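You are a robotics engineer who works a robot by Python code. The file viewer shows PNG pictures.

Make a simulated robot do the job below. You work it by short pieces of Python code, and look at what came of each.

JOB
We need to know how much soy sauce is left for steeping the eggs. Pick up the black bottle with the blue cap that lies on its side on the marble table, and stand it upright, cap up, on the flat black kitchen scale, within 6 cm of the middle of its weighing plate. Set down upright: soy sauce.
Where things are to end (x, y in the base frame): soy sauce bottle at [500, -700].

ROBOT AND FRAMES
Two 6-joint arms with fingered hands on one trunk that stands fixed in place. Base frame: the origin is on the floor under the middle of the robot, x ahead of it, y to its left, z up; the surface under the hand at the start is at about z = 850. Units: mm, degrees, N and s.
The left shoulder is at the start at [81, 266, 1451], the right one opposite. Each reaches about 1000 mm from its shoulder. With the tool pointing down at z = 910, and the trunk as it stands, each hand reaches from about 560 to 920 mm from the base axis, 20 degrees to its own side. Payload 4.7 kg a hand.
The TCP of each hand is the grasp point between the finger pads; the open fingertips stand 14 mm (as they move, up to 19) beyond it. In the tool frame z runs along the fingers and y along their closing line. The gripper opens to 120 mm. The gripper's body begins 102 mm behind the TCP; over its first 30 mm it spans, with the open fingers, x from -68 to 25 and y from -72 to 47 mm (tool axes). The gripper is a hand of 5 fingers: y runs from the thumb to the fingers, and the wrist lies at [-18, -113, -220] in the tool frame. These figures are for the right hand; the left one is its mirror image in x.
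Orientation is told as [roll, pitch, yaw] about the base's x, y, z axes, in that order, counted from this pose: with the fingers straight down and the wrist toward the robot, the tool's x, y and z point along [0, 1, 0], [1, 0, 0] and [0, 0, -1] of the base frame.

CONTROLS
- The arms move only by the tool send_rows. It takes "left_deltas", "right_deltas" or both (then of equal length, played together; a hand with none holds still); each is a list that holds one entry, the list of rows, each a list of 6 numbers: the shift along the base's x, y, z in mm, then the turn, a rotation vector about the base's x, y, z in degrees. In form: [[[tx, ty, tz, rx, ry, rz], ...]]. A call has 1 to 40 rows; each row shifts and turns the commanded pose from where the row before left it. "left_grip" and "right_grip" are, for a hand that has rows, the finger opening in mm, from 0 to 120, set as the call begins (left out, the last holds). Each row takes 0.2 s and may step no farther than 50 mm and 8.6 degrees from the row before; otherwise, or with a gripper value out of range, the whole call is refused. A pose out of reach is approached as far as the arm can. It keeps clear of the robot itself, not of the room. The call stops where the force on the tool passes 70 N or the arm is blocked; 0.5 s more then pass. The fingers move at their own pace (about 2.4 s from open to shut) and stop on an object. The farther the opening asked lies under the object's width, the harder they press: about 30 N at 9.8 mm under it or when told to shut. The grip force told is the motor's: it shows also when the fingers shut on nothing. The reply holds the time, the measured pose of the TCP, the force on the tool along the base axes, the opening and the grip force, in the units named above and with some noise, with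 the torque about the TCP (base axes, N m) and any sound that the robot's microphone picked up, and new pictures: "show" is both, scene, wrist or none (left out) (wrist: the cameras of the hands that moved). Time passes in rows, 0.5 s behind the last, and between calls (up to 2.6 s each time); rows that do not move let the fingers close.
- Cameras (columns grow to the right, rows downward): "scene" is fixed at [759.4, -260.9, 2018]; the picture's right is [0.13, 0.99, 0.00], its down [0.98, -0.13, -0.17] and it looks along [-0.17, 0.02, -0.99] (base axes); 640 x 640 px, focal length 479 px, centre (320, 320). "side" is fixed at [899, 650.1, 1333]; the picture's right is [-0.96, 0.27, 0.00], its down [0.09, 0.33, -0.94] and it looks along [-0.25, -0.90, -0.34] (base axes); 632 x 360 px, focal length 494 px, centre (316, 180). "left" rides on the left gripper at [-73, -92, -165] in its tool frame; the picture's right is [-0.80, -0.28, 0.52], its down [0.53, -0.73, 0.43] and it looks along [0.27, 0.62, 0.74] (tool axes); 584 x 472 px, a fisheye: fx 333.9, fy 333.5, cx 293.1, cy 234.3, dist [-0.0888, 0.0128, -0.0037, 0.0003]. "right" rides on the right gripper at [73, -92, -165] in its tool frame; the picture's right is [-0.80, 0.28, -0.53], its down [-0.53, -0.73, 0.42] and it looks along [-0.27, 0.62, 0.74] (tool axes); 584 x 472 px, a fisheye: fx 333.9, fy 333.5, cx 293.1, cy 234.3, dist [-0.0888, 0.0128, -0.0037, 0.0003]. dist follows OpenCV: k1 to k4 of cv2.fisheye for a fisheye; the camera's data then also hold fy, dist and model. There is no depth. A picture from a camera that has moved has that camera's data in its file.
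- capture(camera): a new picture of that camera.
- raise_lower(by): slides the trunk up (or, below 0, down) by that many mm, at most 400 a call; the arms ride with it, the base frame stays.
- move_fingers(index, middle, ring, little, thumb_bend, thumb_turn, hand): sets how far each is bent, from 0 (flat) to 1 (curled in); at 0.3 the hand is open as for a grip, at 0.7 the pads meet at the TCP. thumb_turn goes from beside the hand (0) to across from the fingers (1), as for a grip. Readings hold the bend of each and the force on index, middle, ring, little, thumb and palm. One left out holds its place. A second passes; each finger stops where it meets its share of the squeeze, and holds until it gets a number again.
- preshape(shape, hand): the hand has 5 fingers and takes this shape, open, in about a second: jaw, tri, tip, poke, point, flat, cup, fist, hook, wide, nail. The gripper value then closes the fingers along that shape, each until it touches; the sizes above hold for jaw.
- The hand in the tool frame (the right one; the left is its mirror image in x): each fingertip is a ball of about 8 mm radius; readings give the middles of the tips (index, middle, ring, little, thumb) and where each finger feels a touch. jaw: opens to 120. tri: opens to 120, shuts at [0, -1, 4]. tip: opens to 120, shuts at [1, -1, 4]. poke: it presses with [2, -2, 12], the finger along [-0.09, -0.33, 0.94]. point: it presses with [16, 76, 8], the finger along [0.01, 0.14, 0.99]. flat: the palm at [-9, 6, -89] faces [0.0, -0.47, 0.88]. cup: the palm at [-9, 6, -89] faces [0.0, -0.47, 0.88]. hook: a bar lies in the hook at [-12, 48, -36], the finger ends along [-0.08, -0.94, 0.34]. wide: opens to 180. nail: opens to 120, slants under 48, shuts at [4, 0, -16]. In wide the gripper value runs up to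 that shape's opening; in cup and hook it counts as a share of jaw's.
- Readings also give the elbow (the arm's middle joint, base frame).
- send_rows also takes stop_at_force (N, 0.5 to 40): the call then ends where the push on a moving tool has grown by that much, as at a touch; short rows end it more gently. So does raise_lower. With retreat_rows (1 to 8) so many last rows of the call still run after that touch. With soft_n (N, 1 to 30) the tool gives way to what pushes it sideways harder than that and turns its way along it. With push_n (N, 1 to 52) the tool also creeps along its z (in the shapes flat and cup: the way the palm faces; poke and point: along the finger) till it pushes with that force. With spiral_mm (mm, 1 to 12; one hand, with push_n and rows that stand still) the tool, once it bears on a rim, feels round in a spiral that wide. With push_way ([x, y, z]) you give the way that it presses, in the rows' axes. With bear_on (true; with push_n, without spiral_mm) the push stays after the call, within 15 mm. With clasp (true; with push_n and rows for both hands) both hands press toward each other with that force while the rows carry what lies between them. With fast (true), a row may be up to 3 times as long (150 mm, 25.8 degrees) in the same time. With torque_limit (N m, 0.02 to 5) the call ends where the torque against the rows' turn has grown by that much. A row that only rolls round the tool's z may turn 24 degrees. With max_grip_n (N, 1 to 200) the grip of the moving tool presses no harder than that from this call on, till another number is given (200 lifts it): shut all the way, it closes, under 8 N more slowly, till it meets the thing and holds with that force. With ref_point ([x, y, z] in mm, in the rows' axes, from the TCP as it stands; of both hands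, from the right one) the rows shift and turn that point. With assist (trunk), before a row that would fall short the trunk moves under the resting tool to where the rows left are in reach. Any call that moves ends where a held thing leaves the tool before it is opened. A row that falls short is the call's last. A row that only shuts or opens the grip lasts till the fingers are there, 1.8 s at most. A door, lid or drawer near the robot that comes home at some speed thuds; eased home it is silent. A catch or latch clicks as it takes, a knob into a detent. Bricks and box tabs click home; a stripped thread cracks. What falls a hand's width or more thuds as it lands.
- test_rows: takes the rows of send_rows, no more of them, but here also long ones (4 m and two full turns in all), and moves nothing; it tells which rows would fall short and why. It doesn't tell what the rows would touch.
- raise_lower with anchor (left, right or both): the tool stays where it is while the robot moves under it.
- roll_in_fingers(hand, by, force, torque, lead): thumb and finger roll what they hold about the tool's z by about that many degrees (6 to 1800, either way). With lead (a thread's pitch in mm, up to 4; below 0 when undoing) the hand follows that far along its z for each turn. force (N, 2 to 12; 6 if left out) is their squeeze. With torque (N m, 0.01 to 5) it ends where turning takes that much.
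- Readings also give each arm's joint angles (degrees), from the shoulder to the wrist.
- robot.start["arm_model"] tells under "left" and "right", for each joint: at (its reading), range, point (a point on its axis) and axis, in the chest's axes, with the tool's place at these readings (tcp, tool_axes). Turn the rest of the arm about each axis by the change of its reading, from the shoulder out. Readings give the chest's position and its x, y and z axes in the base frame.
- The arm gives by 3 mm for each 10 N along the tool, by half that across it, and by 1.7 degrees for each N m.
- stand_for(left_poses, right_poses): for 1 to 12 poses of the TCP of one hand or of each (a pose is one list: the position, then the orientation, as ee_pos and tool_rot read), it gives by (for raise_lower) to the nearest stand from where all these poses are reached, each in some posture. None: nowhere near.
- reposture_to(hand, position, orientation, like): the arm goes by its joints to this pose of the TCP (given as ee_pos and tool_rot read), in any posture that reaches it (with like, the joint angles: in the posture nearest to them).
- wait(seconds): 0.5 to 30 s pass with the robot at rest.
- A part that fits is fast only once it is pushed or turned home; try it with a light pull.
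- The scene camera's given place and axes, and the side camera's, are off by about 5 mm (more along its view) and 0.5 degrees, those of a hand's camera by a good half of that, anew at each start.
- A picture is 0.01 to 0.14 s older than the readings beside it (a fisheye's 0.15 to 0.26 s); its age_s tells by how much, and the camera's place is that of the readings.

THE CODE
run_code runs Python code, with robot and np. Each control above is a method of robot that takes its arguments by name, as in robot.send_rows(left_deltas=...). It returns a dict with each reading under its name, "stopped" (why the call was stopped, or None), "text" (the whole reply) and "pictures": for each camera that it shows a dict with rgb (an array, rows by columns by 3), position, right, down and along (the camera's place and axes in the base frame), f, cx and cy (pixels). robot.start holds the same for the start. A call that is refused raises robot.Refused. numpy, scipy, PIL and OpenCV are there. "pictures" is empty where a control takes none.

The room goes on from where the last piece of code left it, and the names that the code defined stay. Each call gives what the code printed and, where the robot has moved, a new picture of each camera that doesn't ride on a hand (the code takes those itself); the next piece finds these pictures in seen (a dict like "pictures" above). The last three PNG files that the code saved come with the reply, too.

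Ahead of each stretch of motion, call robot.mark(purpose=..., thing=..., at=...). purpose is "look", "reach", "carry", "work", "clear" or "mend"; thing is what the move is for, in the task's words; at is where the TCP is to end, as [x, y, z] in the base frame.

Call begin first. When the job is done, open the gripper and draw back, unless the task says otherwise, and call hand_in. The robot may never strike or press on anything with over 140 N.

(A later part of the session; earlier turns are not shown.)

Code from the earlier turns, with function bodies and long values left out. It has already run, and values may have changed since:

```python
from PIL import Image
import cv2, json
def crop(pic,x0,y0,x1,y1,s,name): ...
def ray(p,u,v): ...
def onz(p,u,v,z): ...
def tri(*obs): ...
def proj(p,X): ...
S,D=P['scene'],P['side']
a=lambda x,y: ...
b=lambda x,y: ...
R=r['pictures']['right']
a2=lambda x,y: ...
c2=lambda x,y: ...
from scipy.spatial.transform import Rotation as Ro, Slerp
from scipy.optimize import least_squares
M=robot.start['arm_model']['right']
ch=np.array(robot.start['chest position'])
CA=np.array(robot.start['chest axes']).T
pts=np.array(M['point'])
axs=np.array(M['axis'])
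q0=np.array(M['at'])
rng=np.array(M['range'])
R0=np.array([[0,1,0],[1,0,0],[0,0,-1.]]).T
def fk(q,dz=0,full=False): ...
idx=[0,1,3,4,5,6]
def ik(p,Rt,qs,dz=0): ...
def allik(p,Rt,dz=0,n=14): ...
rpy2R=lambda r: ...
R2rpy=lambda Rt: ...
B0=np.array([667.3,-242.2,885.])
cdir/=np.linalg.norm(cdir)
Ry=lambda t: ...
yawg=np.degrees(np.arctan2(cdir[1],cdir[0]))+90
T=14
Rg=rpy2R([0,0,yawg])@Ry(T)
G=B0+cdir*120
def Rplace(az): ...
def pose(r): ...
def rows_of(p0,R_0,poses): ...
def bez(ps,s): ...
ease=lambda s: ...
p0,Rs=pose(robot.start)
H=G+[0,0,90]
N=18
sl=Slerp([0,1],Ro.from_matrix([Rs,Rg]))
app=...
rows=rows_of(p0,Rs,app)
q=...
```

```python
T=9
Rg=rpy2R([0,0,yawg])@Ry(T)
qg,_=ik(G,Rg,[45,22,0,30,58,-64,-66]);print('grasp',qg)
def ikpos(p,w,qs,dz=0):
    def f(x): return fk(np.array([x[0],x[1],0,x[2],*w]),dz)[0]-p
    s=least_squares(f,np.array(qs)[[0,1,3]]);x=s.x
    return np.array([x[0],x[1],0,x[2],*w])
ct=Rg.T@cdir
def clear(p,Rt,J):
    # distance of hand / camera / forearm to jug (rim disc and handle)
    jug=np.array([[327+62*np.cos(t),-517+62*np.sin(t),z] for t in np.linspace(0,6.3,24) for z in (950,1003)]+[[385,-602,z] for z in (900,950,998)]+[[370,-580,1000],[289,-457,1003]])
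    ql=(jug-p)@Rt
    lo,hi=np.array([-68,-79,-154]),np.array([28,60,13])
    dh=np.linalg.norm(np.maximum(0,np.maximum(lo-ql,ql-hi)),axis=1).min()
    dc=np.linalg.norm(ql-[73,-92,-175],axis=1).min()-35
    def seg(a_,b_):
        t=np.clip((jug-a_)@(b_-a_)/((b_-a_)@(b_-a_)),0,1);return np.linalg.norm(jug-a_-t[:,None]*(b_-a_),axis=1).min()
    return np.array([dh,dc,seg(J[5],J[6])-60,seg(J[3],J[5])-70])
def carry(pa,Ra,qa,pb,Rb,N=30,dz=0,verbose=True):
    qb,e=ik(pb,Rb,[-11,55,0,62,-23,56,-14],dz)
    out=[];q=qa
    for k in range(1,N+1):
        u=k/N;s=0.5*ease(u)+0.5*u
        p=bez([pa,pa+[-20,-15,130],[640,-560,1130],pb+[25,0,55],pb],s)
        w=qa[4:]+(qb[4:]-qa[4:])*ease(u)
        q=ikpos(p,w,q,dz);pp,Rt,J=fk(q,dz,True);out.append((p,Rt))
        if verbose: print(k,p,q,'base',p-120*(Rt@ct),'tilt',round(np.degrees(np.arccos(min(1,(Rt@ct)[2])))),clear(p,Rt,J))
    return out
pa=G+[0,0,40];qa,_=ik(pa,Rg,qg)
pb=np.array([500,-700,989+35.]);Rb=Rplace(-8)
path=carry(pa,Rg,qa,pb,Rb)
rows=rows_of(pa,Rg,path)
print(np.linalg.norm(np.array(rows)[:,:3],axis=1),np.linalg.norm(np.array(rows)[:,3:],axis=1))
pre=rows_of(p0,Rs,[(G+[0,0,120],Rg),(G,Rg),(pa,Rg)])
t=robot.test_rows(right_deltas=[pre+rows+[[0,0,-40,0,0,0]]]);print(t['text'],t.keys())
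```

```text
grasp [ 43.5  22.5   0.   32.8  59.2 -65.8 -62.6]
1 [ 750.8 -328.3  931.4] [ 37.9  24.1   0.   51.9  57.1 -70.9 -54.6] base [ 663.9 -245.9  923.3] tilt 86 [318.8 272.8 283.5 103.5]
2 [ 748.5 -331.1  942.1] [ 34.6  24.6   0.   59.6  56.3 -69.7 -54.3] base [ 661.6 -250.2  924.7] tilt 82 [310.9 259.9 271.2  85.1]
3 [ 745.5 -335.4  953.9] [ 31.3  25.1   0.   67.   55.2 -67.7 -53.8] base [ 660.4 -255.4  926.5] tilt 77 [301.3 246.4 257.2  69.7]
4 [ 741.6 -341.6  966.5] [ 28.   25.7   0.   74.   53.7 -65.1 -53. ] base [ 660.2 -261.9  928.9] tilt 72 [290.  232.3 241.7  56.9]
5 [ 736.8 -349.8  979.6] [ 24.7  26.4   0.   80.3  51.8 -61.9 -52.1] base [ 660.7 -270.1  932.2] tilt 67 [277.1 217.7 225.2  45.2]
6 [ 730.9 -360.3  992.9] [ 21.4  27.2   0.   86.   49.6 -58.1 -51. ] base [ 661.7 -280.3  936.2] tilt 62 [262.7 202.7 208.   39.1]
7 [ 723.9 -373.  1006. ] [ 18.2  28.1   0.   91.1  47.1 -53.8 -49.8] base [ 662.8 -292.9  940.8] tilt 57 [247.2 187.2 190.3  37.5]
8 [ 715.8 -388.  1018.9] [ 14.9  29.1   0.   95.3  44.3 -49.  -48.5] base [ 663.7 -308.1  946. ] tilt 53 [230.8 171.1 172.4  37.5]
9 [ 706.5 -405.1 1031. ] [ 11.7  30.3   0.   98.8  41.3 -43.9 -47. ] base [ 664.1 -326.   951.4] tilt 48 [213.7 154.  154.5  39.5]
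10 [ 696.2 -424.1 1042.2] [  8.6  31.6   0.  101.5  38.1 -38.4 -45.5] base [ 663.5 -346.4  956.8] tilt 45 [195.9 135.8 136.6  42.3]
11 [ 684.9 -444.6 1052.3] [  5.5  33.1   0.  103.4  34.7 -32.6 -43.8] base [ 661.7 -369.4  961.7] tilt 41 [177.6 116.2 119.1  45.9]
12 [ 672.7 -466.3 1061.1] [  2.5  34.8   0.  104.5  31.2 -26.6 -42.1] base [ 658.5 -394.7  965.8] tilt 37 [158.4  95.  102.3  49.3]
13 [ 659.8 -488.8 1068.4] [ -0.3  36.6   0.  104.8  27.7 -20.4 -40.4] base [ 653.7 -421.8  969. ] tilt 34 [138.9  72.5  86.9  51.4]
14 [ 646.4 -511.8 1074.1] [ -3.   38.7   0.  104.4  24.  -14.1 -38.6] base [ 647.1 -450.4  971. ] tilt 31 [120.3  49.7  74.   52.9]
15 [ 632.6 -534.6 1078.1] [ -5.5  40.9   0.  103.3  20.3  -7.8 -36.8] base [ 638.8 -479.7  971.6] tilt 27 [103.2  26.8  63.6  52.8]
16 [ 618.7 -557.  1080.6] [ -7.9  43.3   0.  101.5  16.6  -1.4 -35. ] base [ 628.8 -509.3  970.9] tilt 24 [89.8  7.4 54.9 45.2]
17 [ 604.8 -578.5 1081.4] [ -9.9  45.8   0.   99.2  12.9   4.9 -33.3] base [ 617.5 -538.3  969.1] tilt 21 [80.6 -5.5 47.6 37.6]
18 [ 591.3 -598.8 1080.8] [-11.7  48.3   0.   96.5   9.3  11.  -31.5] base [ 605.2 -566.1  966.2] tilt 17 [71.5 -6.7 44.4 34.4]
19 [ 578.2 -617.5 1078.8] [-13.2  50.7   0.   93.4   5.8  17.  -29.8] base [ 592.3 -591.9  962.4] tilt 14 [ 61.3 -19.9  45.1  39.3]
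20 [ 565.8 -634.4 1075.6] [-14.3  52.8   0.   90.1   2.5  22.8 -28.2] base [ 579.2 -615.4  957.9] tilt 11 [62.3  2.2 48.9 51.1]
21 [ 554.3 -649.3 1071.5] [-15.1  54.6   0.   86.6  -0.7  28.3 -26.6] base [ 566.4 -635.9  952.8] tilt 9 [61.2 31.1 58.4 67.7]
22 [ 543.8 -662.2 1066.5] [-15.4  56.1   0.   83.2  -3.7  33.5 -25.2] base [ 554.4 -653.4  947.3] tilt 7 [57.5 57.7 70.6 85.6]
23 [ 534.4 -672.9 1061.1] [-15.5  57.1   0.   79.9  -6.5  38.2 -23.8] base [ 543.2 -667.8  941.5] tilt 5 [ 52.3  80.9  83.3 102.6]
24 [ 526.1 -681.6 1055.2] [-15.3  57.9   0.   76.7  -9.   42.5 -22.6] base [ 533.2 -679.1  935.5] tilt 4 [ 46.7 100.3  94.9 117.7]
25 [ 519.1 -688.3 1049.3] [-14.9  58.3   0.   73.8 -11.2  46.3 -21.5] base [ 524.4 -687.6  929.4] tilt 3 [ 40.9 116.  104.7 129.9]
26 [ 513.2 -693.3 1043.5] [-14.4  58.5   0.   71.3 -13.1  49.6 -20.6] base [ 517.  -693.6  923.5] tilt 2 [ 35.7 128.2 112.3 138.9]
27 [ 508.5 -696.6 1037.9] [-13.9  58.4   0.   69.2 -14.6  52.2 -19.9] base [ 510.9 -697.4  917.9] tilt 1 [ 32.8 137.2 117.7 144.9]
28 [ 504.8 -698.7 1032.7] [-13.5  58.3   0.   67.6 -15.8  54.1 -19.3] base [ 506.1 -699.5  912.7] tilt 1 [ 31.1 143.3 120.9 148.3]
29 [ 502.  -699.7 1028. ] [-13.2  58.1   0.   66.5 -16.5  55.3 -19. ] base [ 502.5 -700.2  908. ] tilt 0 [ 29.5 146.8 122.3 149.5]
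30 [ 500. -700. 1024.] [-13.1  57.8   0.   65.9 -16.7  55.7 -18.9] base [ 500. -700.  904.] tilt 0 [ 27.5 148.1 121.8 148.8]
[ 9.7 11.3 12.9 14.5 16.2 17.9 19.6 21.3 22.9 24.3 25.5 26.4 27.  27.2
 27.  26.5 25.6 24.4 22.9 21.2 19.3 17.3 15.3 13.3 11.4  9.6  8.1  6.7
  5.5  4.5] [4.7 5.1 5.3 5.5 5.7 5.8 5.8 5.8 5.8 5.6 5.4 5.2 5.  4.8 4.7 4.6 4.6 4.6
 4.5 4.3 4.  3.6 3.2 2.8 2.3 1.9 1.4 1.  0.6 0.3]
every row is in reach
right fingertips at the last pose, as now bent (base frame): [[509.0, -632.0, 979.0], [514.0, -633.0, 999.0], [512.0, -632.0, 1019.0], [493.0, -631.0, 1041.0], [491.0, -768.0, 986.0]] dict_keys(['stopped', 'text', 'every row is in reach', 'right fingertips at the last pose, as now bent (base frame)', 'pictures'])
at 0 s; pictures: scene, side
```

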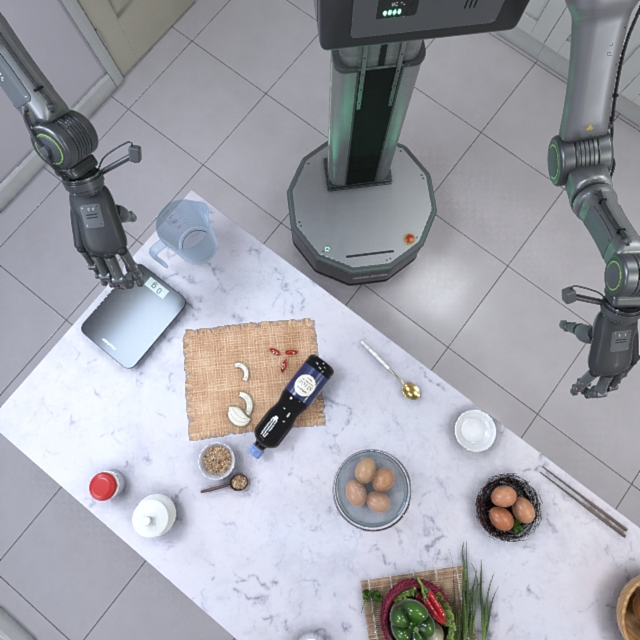

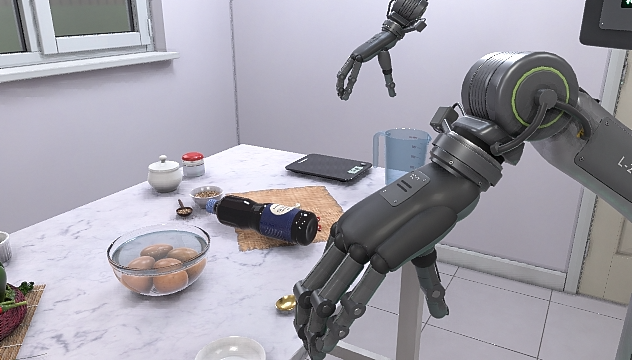

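```python
H=G+[0,0,85]
N=18
sl=Slerp([0,1],Ro.from_matrix([Rs,Rg]))
app=[(bez([p0,p0*0.5+np.r_[G[:2],1091]*0.5,np.r_[G[:2],1070],H],ease(k/N)),sl(ease(k/N)).as_matrix()) for k in range(1,N+1)]
rows=rows_of(p0,Rs,app)
robot.mark(purpose='reach',thing='soy sauce bottle',at=[float(v) for v in G])
r=robot.send_rows(right_deltas=[rows],right_grip=108)
print(r['text'])
cmd=(H.copy(),Rg.copy())
W=robot.capture(camera='right')['pictures']['right']
def overlay(pic,ptsl,s,name,box=None):
    im=np.asarray(pic['rgb']).astype(np.uint8)
    x0,y0,x1,y1=box or (0,0,im.shape[1],im.shape[0])
    im=cv2.resize(im[y0:y1,x0:x1],None,fx=s,fy=s,interpolation=cv2.INTER_CUBIC)
    for X in ptsl:
        u,v=proj(pic,X);cv2.circle(im,(int((u+.5-x0)*s),int((v+.5-y0)*s)),2,(0,255,0),-1)
    Image.fromarray(im).save(name)
prof=[(3,31),(27,33),(65,33),(104,33),(138,28),(165,32.5),(215,32.5),(250,15),(268,15)]
def sil(pic,B,c):
    out=[]
    for s_,r_ in prof:
        X=B+c*s_;v=X-pic['position'];v=v-(v@c)*c;d=np.linalg.norm(v);v/=d;n=np.cross(c,v)
        k=r_/d
        out+=[X+r_*(sg*n*np.sqrt(1-k*k)-v*k) for sg in (1,-1)]
    return out+[B,B+c*269]
overlay(W,sil(W,B0,cdir),2,'a.png')
```

```text
t: 4.2
left_ee_pos: [729.3, 263.9, 1033.7]
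left_tool_rot: [0.0, 0.2, -0.1]
left_ft_force: [-0.2, -0.1, 0.1]
left_wrist_torque: [0.04, 0.03, 0.0]
left_gripper_width: 119.8
left_grasp_force: 0.1
left_shape: jaw
left_bend: [0.3, 0.3, 0.3, 0.3, 0.3, 0.97]
left_finger forces: [0.0, 0.1, 0.0, 0.0, 0.1, 0.0]
left_fingertips: [[-7.0, 67.7, 3.6], [13.0, 68.2, 4.8], [32.9, 68.7, 0.8], [51.5, 67.2, -21.7], [-0.2, -68.8, 3.1]]
left_joint angles: [30.4, 11.9, 0.0, 94.6, 8.3, -86.7, 9.3]
left_elbow: [324.2, 331.0, 1103.4]
right_ee_pos: [750.9, -326.6, 967.5]
right_tool_rot: [9.1, -0.1, 45.4]
right_ft_force: [0.0, 0.6, 0.3]
right_wrist_torque: [0.01, 0.01, 0.01]
right_gripper_width: 106.1
right_grasp_force: 0.1
right_shape: jaw
right_bend: [0.34, 0.34, 0.34, 0.34, 0.35, 0.98]
right_finger forces: [0.1, 0.0, 0.1, 0.1, 0.1, 0.1]
right_fingertips: [[7.0, 61.9, 4.6], [-13.2, 62.1, 5.0], [-32.6, 62.9, -0.4], [-50.8, 62.4, -20.5], [-0.3, -63.7, 3.6]]
right_joint angles: [39.2, 25.4, 0.0, 56.2, 56.6, -77.3, -46.8]
right_elbow: [374.5, -413.6, 1179.5]
right joints allow a turn about the tool's z of: [150.0, -20.0]
trunk travel left (down, up): [-925.0, 15.0]
chest position: [6.5, -1.2, 1449.3]
chest axes: [[1.0, 0.0, -0.0048], [0.0, 1.0, 0.0005], [0.0048, -0.0005, 1.0]]
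at 4 s; pictures: scene, side, a.png
```

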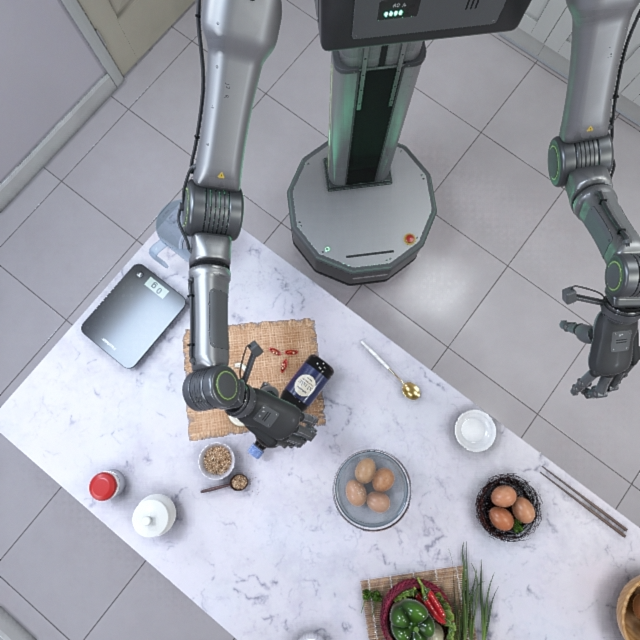

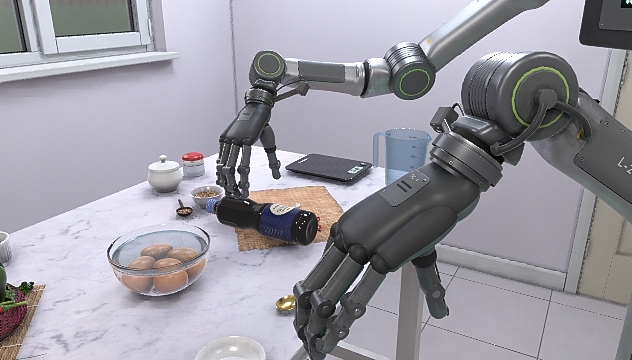

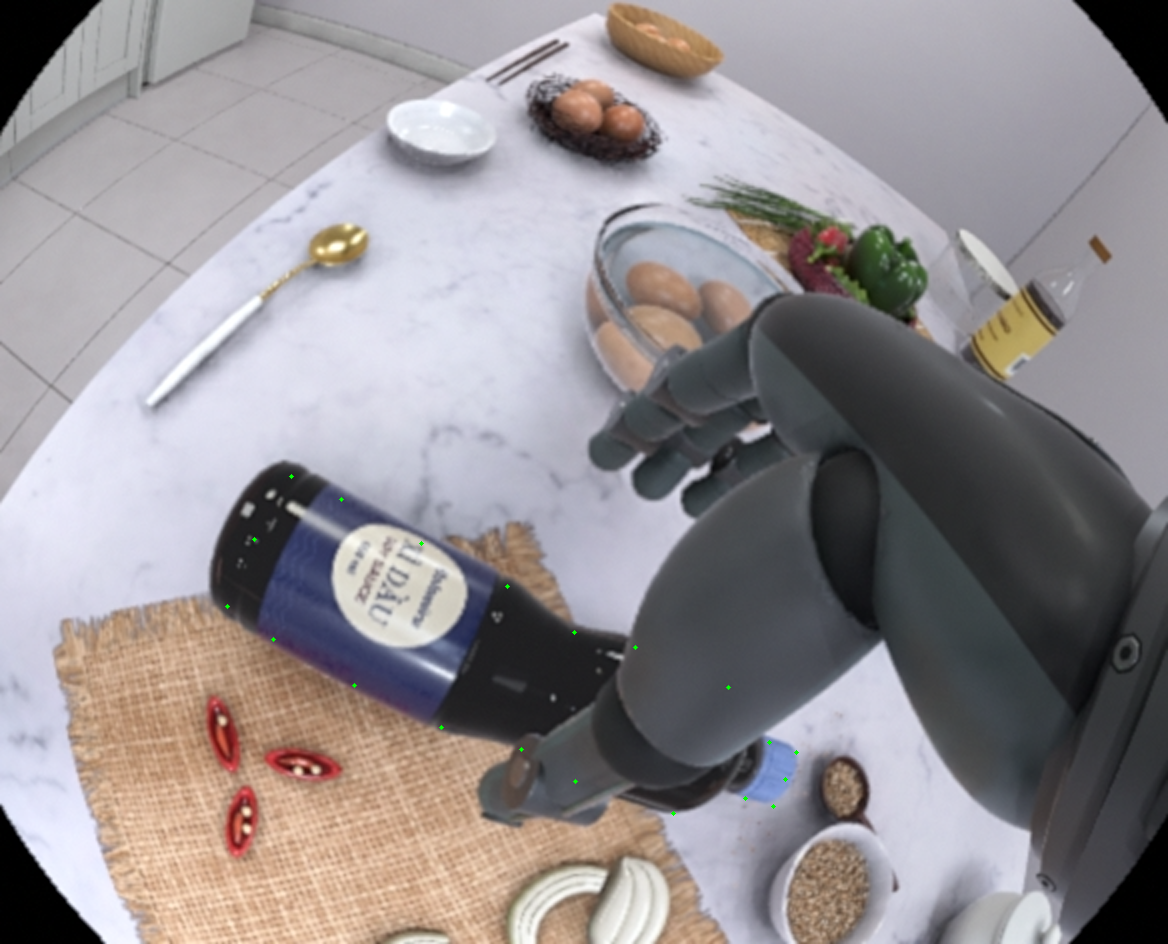

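```python
G2=G+[1.5,1.0,0]
N=7
path=[(cmd[0]+(G2-cmd[0])*ease(k/N),Rg) for k in range(1,N+1)]
r=robot.send_rows(right_deltas=[rows_of(*cmd,path)]);cmd=(G2.copy(),Rg.copy())
def show(r):
    print(r['stopped'],{k:v for k,v in r.items() if k.startswith('right') or k in('t',) or 'sound' in k})
show(r)
if r['stopped'] is None and np.linalg.norm(r['right_ft_force'])<4:
    r=robot.send_rows(right_deltas=[[[0,0,0,0,0,0]]],right_grip=0)
    print(r['text'])
W=robot.capture(camera='right')['pictures']['right']
overlay(W,sil(W,B0,cdir),2,'a.png')
```

```text
None {'t': 7.0, 'right_ee_pos': [749.8, -325.4, 882.7], 'right_tool_rot': [9.1, 0.0, 45.0], 'right_ft_force': [1.3, -0.8, 0.7], 'right_wrist_torque': [0.02, 0.01, 0.03], 'right_gripper_width': 106.1, 'right_grasp_force': 0.0, 'right_shape': 'jaw', 'right_bend': [0.34, 0.34, 0.34, 0.34, 0.35, 0.98], 'right_finger forces': [0.0, 0.1, 0.0, 0.0, 0.0, 0.0], 'right_fingertips': [[7.0, 61.9, 4.6], [-13.2, 62.1, 5.0], [-32.6, 62.9, -0.4], [-50.8, 62.4, -20.5], [-0.3, -63.7, 3.6]], 'right_joint angles': [40.9, 22.5, 0.0, 39.1, 58.1, -67.4, -59.3], 'right_elbow': [388.3, -389.6, 1180.6], "right joints allow a turn about the tool's z of": [130.0, -10.0]}
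t: 9.3
left_ee_pos: [729.6, 264.1, 1033.5]
left_tool_rot: [0.0, 0.2, -0.1]
left_ft_force: [-0.2, 0.2, 0.5]
left_mean force: [0.08, -0.09, 0.01]
left_wrist_torque: [-0.01, 0.0, 0.0]
left_gripper_width: 119.8
left_grasp_force: 0.1
left_shape: jaw
left_bend: [0.3, 0.3, 0.3, 0.3, 0.3, 0.97]
left_finger forces: [0.0, 0.0, 0.0, 0.0, 0.0, 0.0]
left_fingertips: [[-7.0, 67.7, 3.6], [13.0, 68.2, 4.8], [32.9, 68.7, 0.8], [51.5, 67.2, -21.7], [-0.2, -68.8, 3.1]]
left_joint angles: [30.4, 11.9, 0.0, 94.6, 8.3, -86.7, 9.3]
left_elbow: [324.2, 331.0, 1103.4]
right_ee_pos: [750.2, -325.0, 882.9]
right_tool_rot: [9.1, 0.0, 45.2]
right_ft_force: [1.4, 0.5, 0.4]
right_mean force: [0.34, 0.15, 0.08]
right_wrist_torque: [0.02, 0.02, 0.01]
right_gripper_width: 61.7
right_grasp_force: 20.3
right_shape: jaw
right_bend: [0.49, 0.53, 0.51, 0.52, 0.48, 1.0]
right_finger forces: [0.0, 1.0, 0.0, 0.0, 0.4, 0.1]
right_fingertips: [[7.2, 39.7, 4.6], [-13.2, 32.6, 4.6], [-33.1, 38.0, 0.0], [-50.4, 39.6, -14.0], [1.3, -43.7, 3.0]]
right_touch: [-, [-11.2, 27.2, 3.8], -, -, [2.0, -36.2, 0.1]]
right_joint angles: [41.0, 22.5, 0.0, 39.0, 58.2, -67.5, -59.3]
right_elbow: [388.3, -389.6, 1180.6]
right joints allow a turn about the tool's z of: [130.0, -10.0]
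trunk travel left (down, up): [-925.0, 15.0]
chest position: [6.9, -0.9, 1449.3]
chest axes: [[1.0, 0.0001, -0.005], [-0.0001, 1.0, 0.0003], [0.005, -0.0003, 1.0]]
at 9 s; pictures: scene, side, a.png
```

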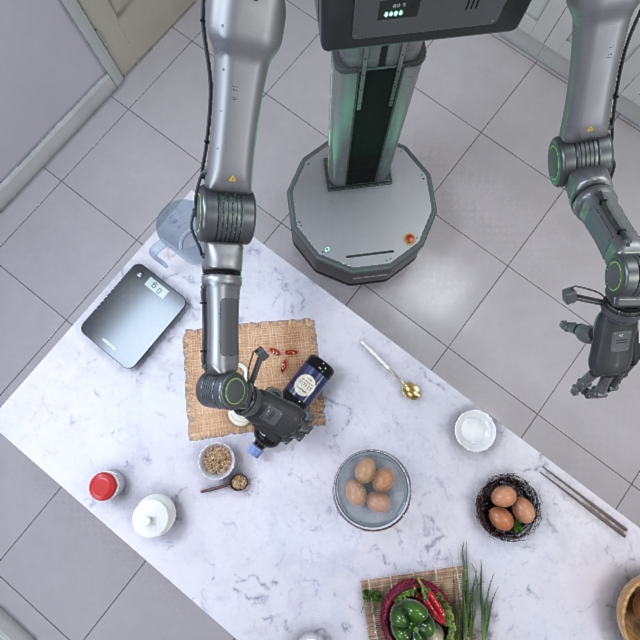

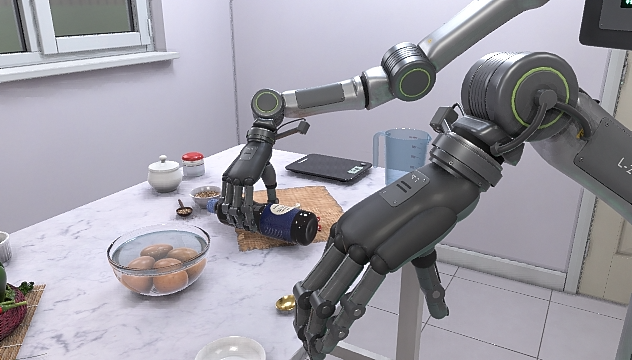

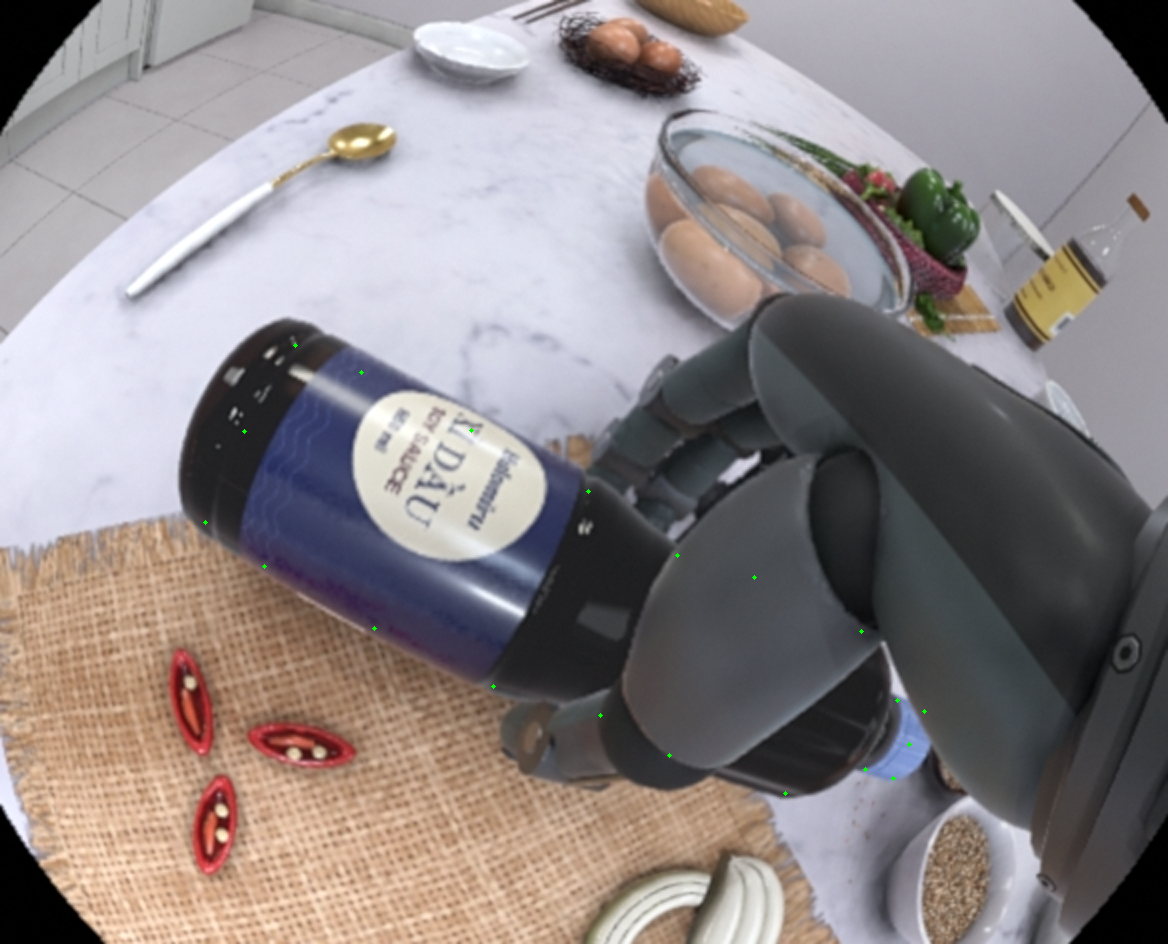

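```python
r=robot.wait(seconds=0.5);show(r)
W=robot.capture(camera='right')['pictures']['right']
overlay(W,sil(W,B0,cdir),2,'a.png')
```

```text
None {'t': 9.8, 'right_ee_pos': [750.3, -327.3, 883.3], 'right_tool_rot': [9.1, 0.0, 45.2], 'right_ft_force': [0.5, -1.0, 0.2], 'right_mean force': [0.28, -0.46, -0.07], 'right_wrist_torque': [0.03, 0.01, 0.06], 'right_gripper_width': 53.1, 'right_grasp_force': 29.8, 'right_shape': 'jaw', 'right_bend': [0.51, 0.54, 0.53, 0.53, 0.54, 1.0], 'right_finger forces': [13.8, 8.7, 2.4, 1.9, 26.3, 0.1], 'right_fingertips': [[6.5, 37.1, 5.4], [-12.7, 31.7, 4.5], [-33.3, 35.6, 0.2], [-51.1, 35.3, -14.9], [1.1, -38.1, 3.8]], 'right_touch': [[8.2, 32.2, 3.7], [-11.0, 27.0, 3.6], [-34.2, 28.9, -1.9], [-51.3, 31.2, -12.9], [2.2, -33.0, 1.7]], 'right_joint angles': [41.0, 22.6, 0.0, 38.9, 58.2, -67.5, -59.4], 'right_elbow': [388.3, -389.6, 1180.6]}
at 10 s; pictures: scene, side, a.png
```

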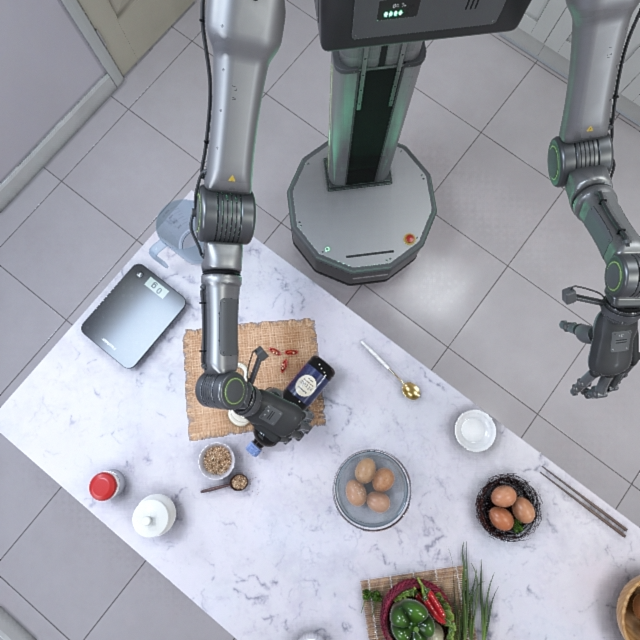

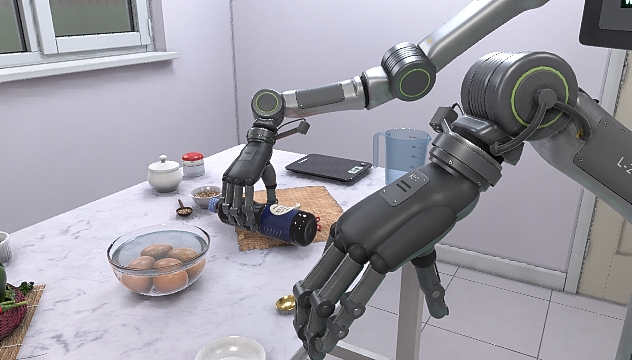

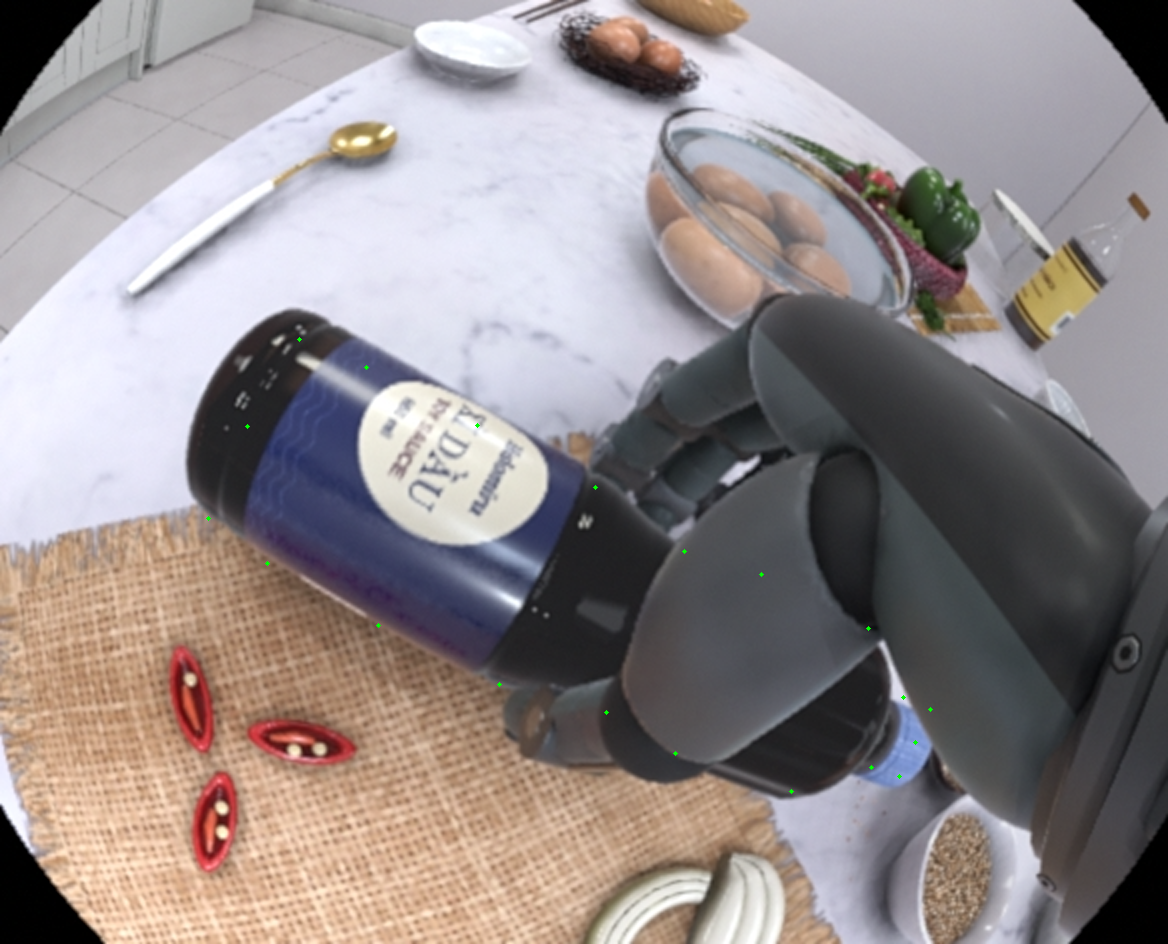

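```python
robot.mark(purpose='carry',thing='soy sauce bottle',at=[500,-700,990])
pa=cmd[0]+[0,0,45]
N=5
path=[(cmd[0]+(pa-cmd[0])*ease(k/N),Rg) for k in range(1,N+1)]
r=robot.send_rows(right_deltas=[rows_of(*cmd,path)]);cmd=(pa.copy(),Rg.copy());show(r)
W=robot.capture(camera='right')['pictures']['right']
overlay(W,sil(W,B0+[0,0,45],cdir),2,'a.png')
```

```text
None {'t': 12.1, 'right_ee_pos': [750.2, -324.1, 930.3], 'right_tool_rot': [9.0, 0.0, 45.2], 'right_ft_force': [0.1, 0.2, -8.5], 'right_wrist_torque': [-0.05, -0.03, -0.01], 'right_gripper_width': 49.0, 'right_grasp_force': 30.0, 'right_shape': 'jaw', 'right_bend': [0.51, 0.55, 0.54, 0.54, 0.55, 1.0], 'right_finger forces': [15.6, 9.3, 3.5, 2.9, 29.1, 0.1], 'right_fingertips': [[6.5, 37.1, 5.4], [-14.1, 31.3, 5.8], [-33.8, 32.2, 0.5], [-50.8, 35.1, -14.5], [0.1, -38.6, 2.3]], 'right_touch': [[7.2, 31.6, 3.8], [-11.7, 25.8, 3.9], [-34.5, 27.5, -2.1], [-51.0, 28.5, -13.1], [1.8, -32.8, 2.1]], 'right_joint angles': [39.0, 24.0, 0.0, 50.9, 56.5, -73.5, -51.0], 'right_elbow': [376.7, -403.5, 1174.8], "right joints allow a turn about the tool's z of": [140.0, -20.0]}
at 12 s; pictures: scene, side, a.png
```

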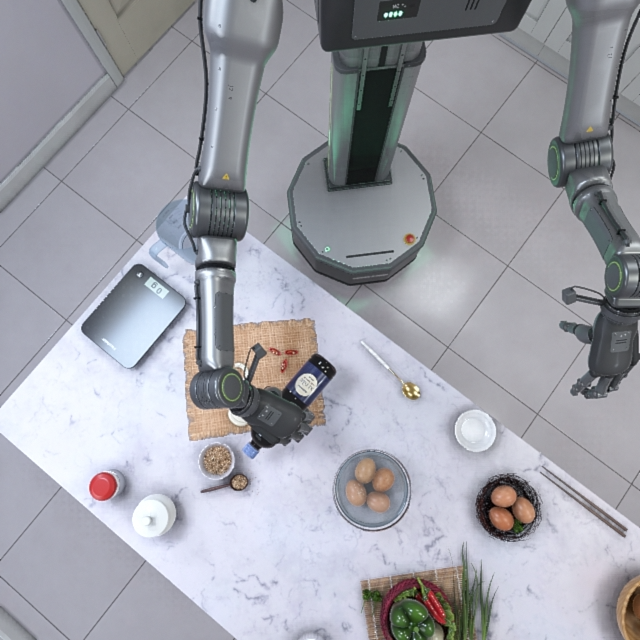

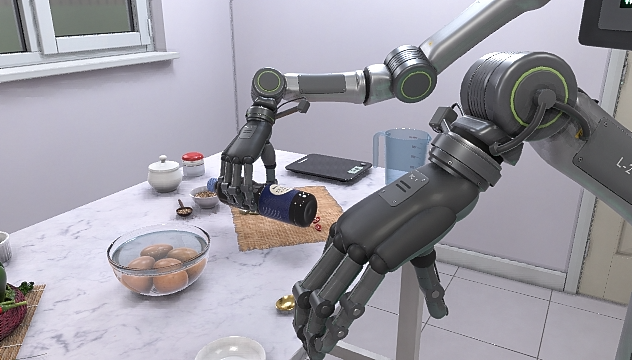

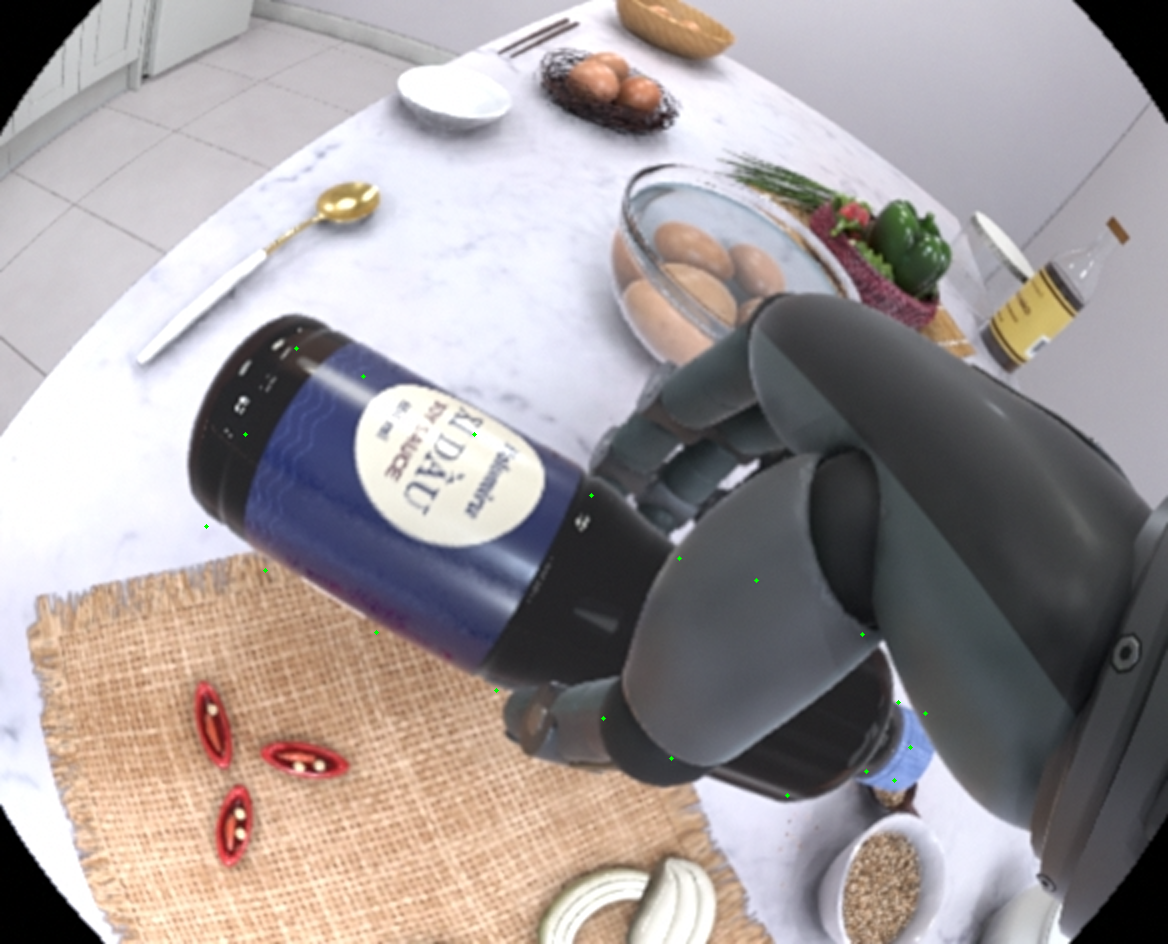

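```python
def blue(pic,X,rad=14):
    im=np.asarray(pic['rgb']).astype(float);u,v=proj(pic,X)
    yy,xx=np.mgrid[:im.shape[0],:im.shape[1]]
    m=((xx-u)**2+(yy-v)**2<rad**2)&(im[...,2]-im[...,0]>45)&(im[...,2]>110)
    return xx[m].mean(),yy[m].mean(),m.sum()
capX=B0+cdir*258
s0_,d0_=blue(S,capX),blue(D,capX);print(s0_,d0_,tri((S,*s0_[:2]),(D,*d0_[:2])))
S1,D1=seen['scene'],seen['side']
s1_,d1_=blue(S1,capX+[0,0,45]),blue(D1,capX+[0,0,45]);print(s1_,d1_,tri((S1,*s1_[:2]),(D1,*d1_[:2])))
overlay(S1,sil(S1,B0+[0,0,47],cdir),6,'a.png',(220,330,350,480))
overlay(D1,sil(D1,B0+[0,0,47],cdir),7,'b.png',(190,150,340,250))
overlay(S,sil(S,B0,cdir),6,'c.png',(220,330,350,480))
```

```text
(np.float64(254.59420289855072), np.float64(451.32608695652175), np.int64(138)) (np.float64(210.16417910447763), np.float64(204.13432835820896), np.int64(67)) (array([ 850.4, -423.4,  890.5]), [np.float64(1.0), np.float64(1.0)])
(np.float64(249.27777777777777), np.float64(450.6041666666667), np.int64(144)) (np.float64(211.06060606060606), np.float64(183.16666666666666), np.int64(66)) (array([ 844. , -427.7,  939.7]), [np.float64(1.5), np.float64(1.5)])
at 12 s; pictures: a.png, b.png, c.png
```

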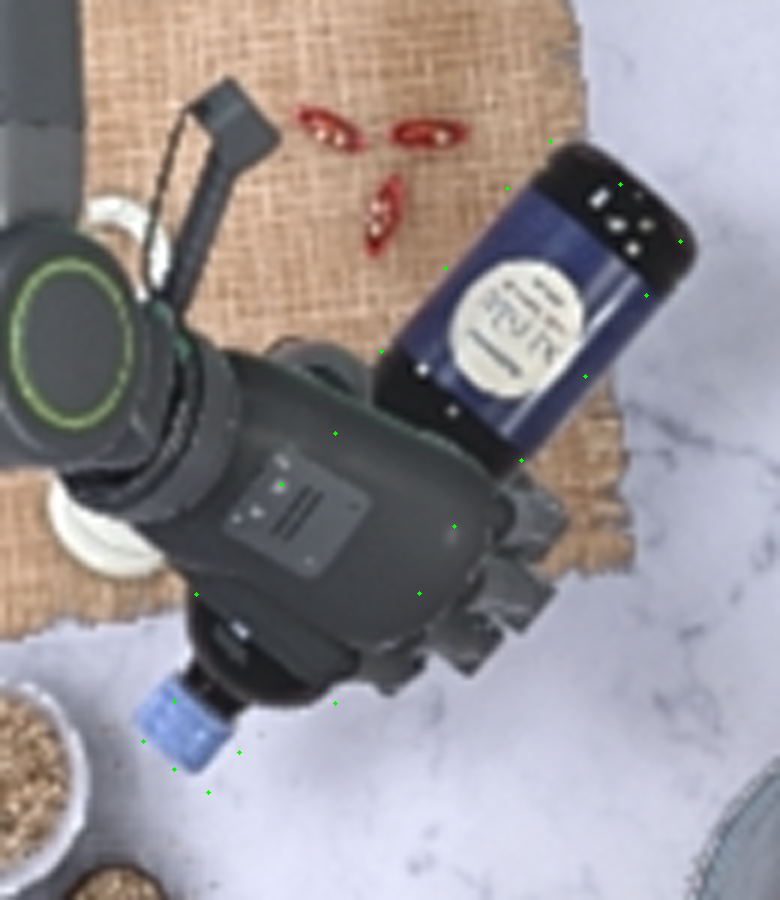

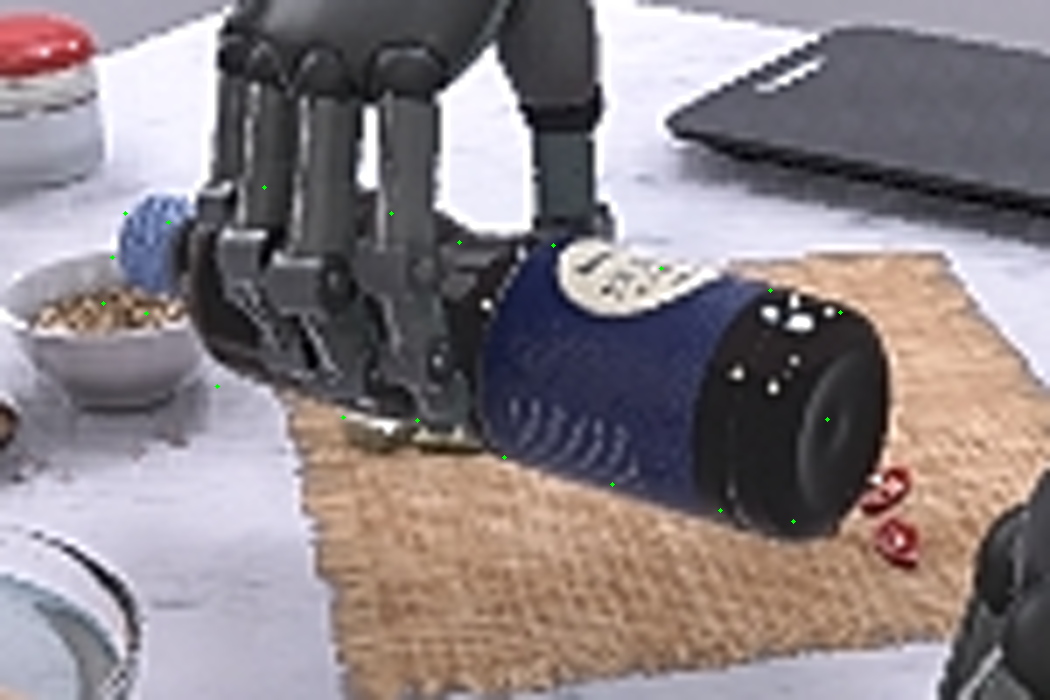

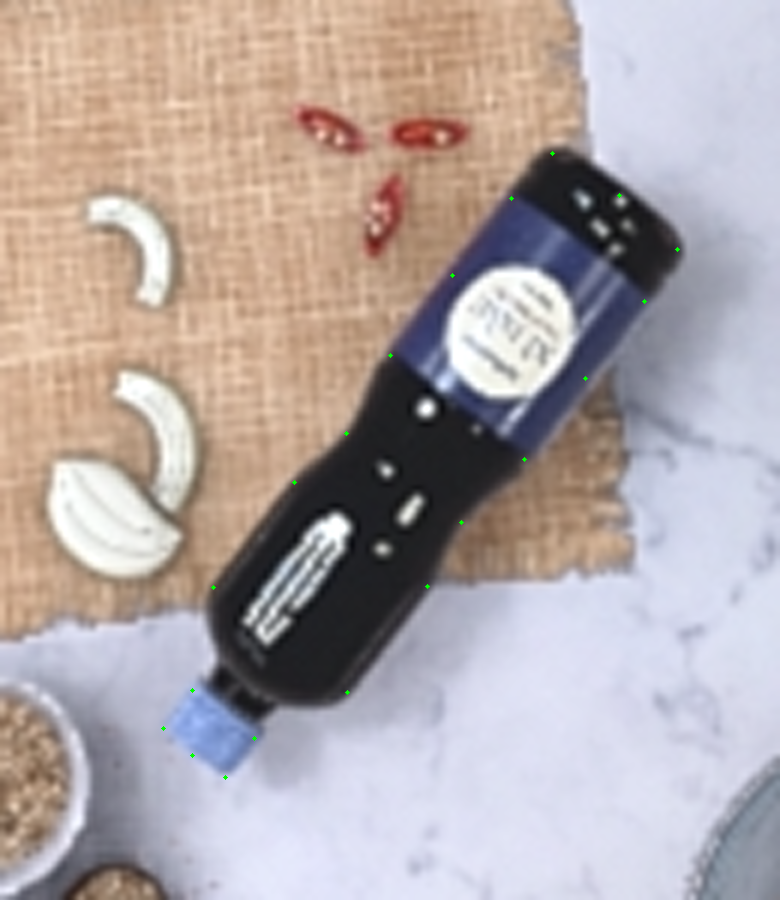

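```python
bs=tri((S1,220+637/6-.5,330+192/6-.5),(D1,190+836/7-.5,150+427/7-.5));print(bs)
cap1=np.array([849,-423,885.])+[-6.4,-4.3,49.2]
base1=bs[0]+[0,-1,-4.4]
c1=(cap1-base1);print(np.linalg.norm(c1));c1/=np.linalg.norm(c1)
pm,Rm_=pose(r)
ct=Rm_.T@c1;bt=Rm_.T@(base1-pm);print(np.round(ct*100,1),bt)
def align(Rt,ct):
    v=Rt@ct;ax=np.cross(v,[0,0,1.]);return Ro.from_rotvec(ax/np.linalg.norm(ax)*np.arccos(v[2])).as_matrix()@Rt
Rb=align(Rplace(-6),ct)
tgt=np.array([502,-702,869.])
pb=tgt+[0,0,35]-Rb@bt;print(pb,R2rpy(Rb))
dz=r['chest position'][2]-ch[2];print(dz)
qa,_=ik(cmd[0],cmd[1],r['right_joint angles'],dz)
def carry(pa,Ra,qa,pb,Rb,N=30,dz=0,verbose=True):
    qb,e=ik(pb,Rb,[-11,55,0,62,-23,56,-14],dz)
    out=[];q=qa
    for k in range(1,N+1):
        u=k/N;s=0.6*ease(u)+0.4*u
        p=bez([pa,pa+[-10,-10,170],[675,-590,1200],pb+[30,-15,125],pb],s)
        w=qa[4:]+(qb[4:]-qa[4:])*ease(u)
        q=ikpos(p,w,q,dz);pp,Rt,J=fk(q,dz,True);out.append((p,Rt))
        if verbose: print(k,p,q,'base',p+Rt@bt,'tilt',round(np.degrees(np.arccos(min(1,(Rt@ct)[2])))),clear(p,Rt,J))
    return out
path=carry(cmd[0],cmd[1],qa,pb,Rb,30,dz)
rows=rows_of(*cmd,path)
print(np.linalg.norm(np.array(rows)[:,:3],axis=1),np.linalg.norm(np.array(rows)[:,3:],axis=1))
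print(robot.test_rows(right_deltas=[rows+[[0,0,-40,0,0,0]]])['text'])
```

```text
(array([ 668.6, -235.8,  932.1]), [np.float64(2.2), np.float64(2.2)])
258.08622590134485
[-98.2  -4.9 -18.1] [117.5   4.4  21.2]
[ 502.6 -700.7 1023.5] [-79.6   2.8  84. ]
0.5
1 [ 753.2 -326.8  937.3] [ 38.3  24.2   0.   52.2  56.9 -71.3 -54.1] base [ 670.  -241.5  926.8] tilt 85 [321.6 277.5 288.4 106.1]
2 [ 752.1 -328.9  949.8] [ 35.1  24.6   0.   60.1  56.1 -70.  -53.7] base [ 669.  -245.3  929.9] tilt 80 [315.3 265.9 277.5  88.1]
3 [ 750.4 -332.6  964.3] [ 31.8  25.1   0.   67.7  55.  -68.1 -53.2] base [ 669.4 -250.1  934. ] tilt 75 [307.5 253.9 265.3  73. ]
4 [ 748.1 -338.3  980.2] [ 28.7  25.8   0.   74.8  53.4 -65.5 -52.4] base [ 671.2 -256.4  939.5] tilt 70 [298.4 241.7 252.1  60.3]
5 [ 745.  -346.4  997.1] [ 25.6  26.6   0.   81.4  51.4 -62.2 -51.5] base [ 674.  -264.7  946.3] tilt 65 [288.  229.3 238.2  49.4]
6 [ 740.9 -357.1 1014.7] [ 22.6  27.5   0.   87.3  49.  -58.4 -50.4] base [ 677.6 -275.6  954.4] tilt 60 [276.6 216.6 224.   42.7]
7 [ 735.7 -370.5 1032.5] [ 19.6  28.6   0.   92.4  46.4 -54.  -49.1] base [ 681.4 -289.5  963.5] tilt 55 [264.2 203.5 209.6  41. ]
8 [ 729.4 -386.6 1050.1] [ 16.6  30.    0.   96.8  43.5 -49.2 -47.7] base [ 685.  -306.4  973.4] tilt 50 [251.  189.6 195.1  42.2]
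9 [ 721.7 -405.3 1066.9] [ 13.7  31.5   0.  100.3  40.3 -44.  -46.2] base [ 687.8 -326.7  983.5] tilt 46 [237.1 174.7 180.5  45.8]
10 [ 712.8 -426.2 1082.6] [ 10.8  33.3   0.  103.   37.  -38.5 -44.6] base [ 689.4 -350.2  993.4] tilt 42 [222.5 158.4 165.8  52. ]
11 [ 702.6 -449.  1096.9] [  7.9  35.3   0.  104.9  33.4 -32.7 -42.9] base [ 689.3 -376.7 1002.6] tilt 38 [206.9 140.7 151.4  58.8]
12 [ 691.2 -473.1 1109.3] [  5.   37.6   0.  105.9  29.8 -26.6 -41.2] base [ 687.1 -405.8 1010.6] tilt 35 [190.8 121.7 137.5  66.7]
13 [ 678.6 -498.1 1119.7] [  2.2  40.2   0.  106.2  26.  -20.4 -39.4] base [ 682.5 -437.  1017. ] tilt 31 [175.1 102.4 125.   74.6]
14 [ 665.1 -523.4 1127.7] [ -0.6  43.    0.  105.7  22.1 -14.  -37.6] base [ 675.5 -469.6 1021.5] tilt 28 [160.4  82.3 114.   82.1]
15 [ 650.8 -548.3 1133.3] [ -3.3  46.1   0.  104.5  18.2  -7.6 -35.7] base [ 666.  -502.7 1023.9] tilt 24 [147.7  65.2 105.8  87.9]
16 [ 635.9 -572.4 1136.3] [ -6.   49.3   0.  102.6  14.4  -1.2 -33.9] base [ 654.2 -535.5 1024.1] tilt 21 [138.3  52.8 100.1  89.4]
17 [ 620.9 -595.1 1136.9] [ -8.5  52.5   0.  100.3  10.5   5.1 -32. ] base [ 640.4 -567.2 1022.3] tilt 17 [131.4  47.6  97.6  87.6]
18 [ 605.8 -616.  1135. ] [-10.7  55.5   0.   97.5   6.7  11.3 -30.2] base [ 625.2 -596.6 1018.6] tilt 14 [121.4  35.6  98.4  90.5]
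19 [ 591.1 -634.8 1130.8] [-12.6  58.2   0.   94.3   3.   17.4 -28.5] base [ 609.4 -623.2 1013.2] tilt 11 [119.5  40.2 100.5  98.6]
20 [ 577.  -651.3 1124.5] [-14.1  60.4   0.   91.   -0.5  23.2 -26.8] base [ 593.4 -646.2 1006.2] tilt 9 [115.1  58.  105.1 111. ]
21 [ 563.7 -665.2 1116.5] [-15.1  61.9   0.   87.6  -3.9  28.7 -25.2] base [ 578.  -665.2  997.8] tilt 7 [106.1  79.3 112.  124.4]
22 [ 551.6 -676.7 1106.9] [-15.6  62.9   0.   84.1  -7.   33.9 -23.7] base [ 563.5 -680.3  988. ] tilt 6 [ 94.4  99.4 119.5 137.2]
23 [ 540.7 -685.7 1096.3] [-15.6  63.2   0.   80.8  -9.9  38.7 -22.3] base [ 550.4 -691.6  977.3] tilt 5 [ 81.8 116.5 126.1 148. ]
24 [ 531.3 -692.4 1084.9] [-15.4  63.1   0.   77.6 -12.6  43.1 -21.1] base [ 538.8 -699.4  965.8] tilt 5 [ 70.6 130.  131.  156.4]
25 [ 523.2 -697.  1073.2] [-14.9  62.7   0.   74.6 -14.9  46.9 -20. ] base [ 528.7 -704.2  954. ] tilt 4 [ 61.7 140.1 134.  162.1]
26 [ 516.6 -699.9 1061.6] [-14.2  62.    0.   71.9 -16.9  50.2 -19. ] base [ 520.3 -706.5  942.3] tilt 3 [ 54.2 147.3 135.3 165. ]
27 [ 511.4 -701.4 1050.4] [-13.5  61.2   0.   69.6 -18.5  52.8 -18.3] base [ 513.6 -706.9  931.1] tilt 2 [ 47.6 151.8 134.9 165. ]
28 [ 507.4 -701.7 1040.1] [-12.9  60.3   0.   67.7 -19.7  54.8 -17.7] base [ 508.3 -705.9  920.7] tilt 2 [ 41.7 154.3 133.1 163.2]
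29 [ 504.5 -701.4 1031.1] [-12.5  59.5   0.   66.3 -20.4  56.  -17.3] base [ 504.5 -704.1  911.6] tilt 1 [ 36.3 155.  130.4 160. ]
30 [ 502.6 -700.7 1023.5] [-12.3  58.7   0.   65.5 -20.7  56.4 -17.2] base [ 502. -702.  904.] tilt 0 [ 31.4 154.2 126.9 155.9]
[10.4 12.8 15.  17.1 19.1 21.  22.9 24.7 26.3 27.7 28.7 29.5 29.8 29.7
 29.3 28.4 27.3 25.8 24.3 22.6 20.9 19.2 17.7 16.3 14.9 13.7 12.4 11.
  9.5  7.8] [4.7 5.3 5.7 5.9 6.1 6.2 6.3 6.3 6.2 6.1 5.9 5.7 5.4 5.3 5.2 5.2 5.2 5.2
 5.  4.6 4.1 3.5 2.9 2.4 2.  1.6 1.3 1.  0.8 0.8]
right hand would fall short: row 17, 18, 19, 20, 21 (row 17: the arm can't take that pose from this posture; short by 24.0 mm and 4.0 degrees; another posture of the arm reaches the last pose; with assist the robot looks for a place from which the rows are in reach)
right fingertips at the last pose, as now bent (base frame): [[507.0, -664.0, 977.0], [510.0, -669.0, 998.0], [509.0, -666.0, 1017.0], [498.0, -662.0, 1037.0], [498.0, -739.0, 987.0]]
at 12 s; pictures: scene, side
```

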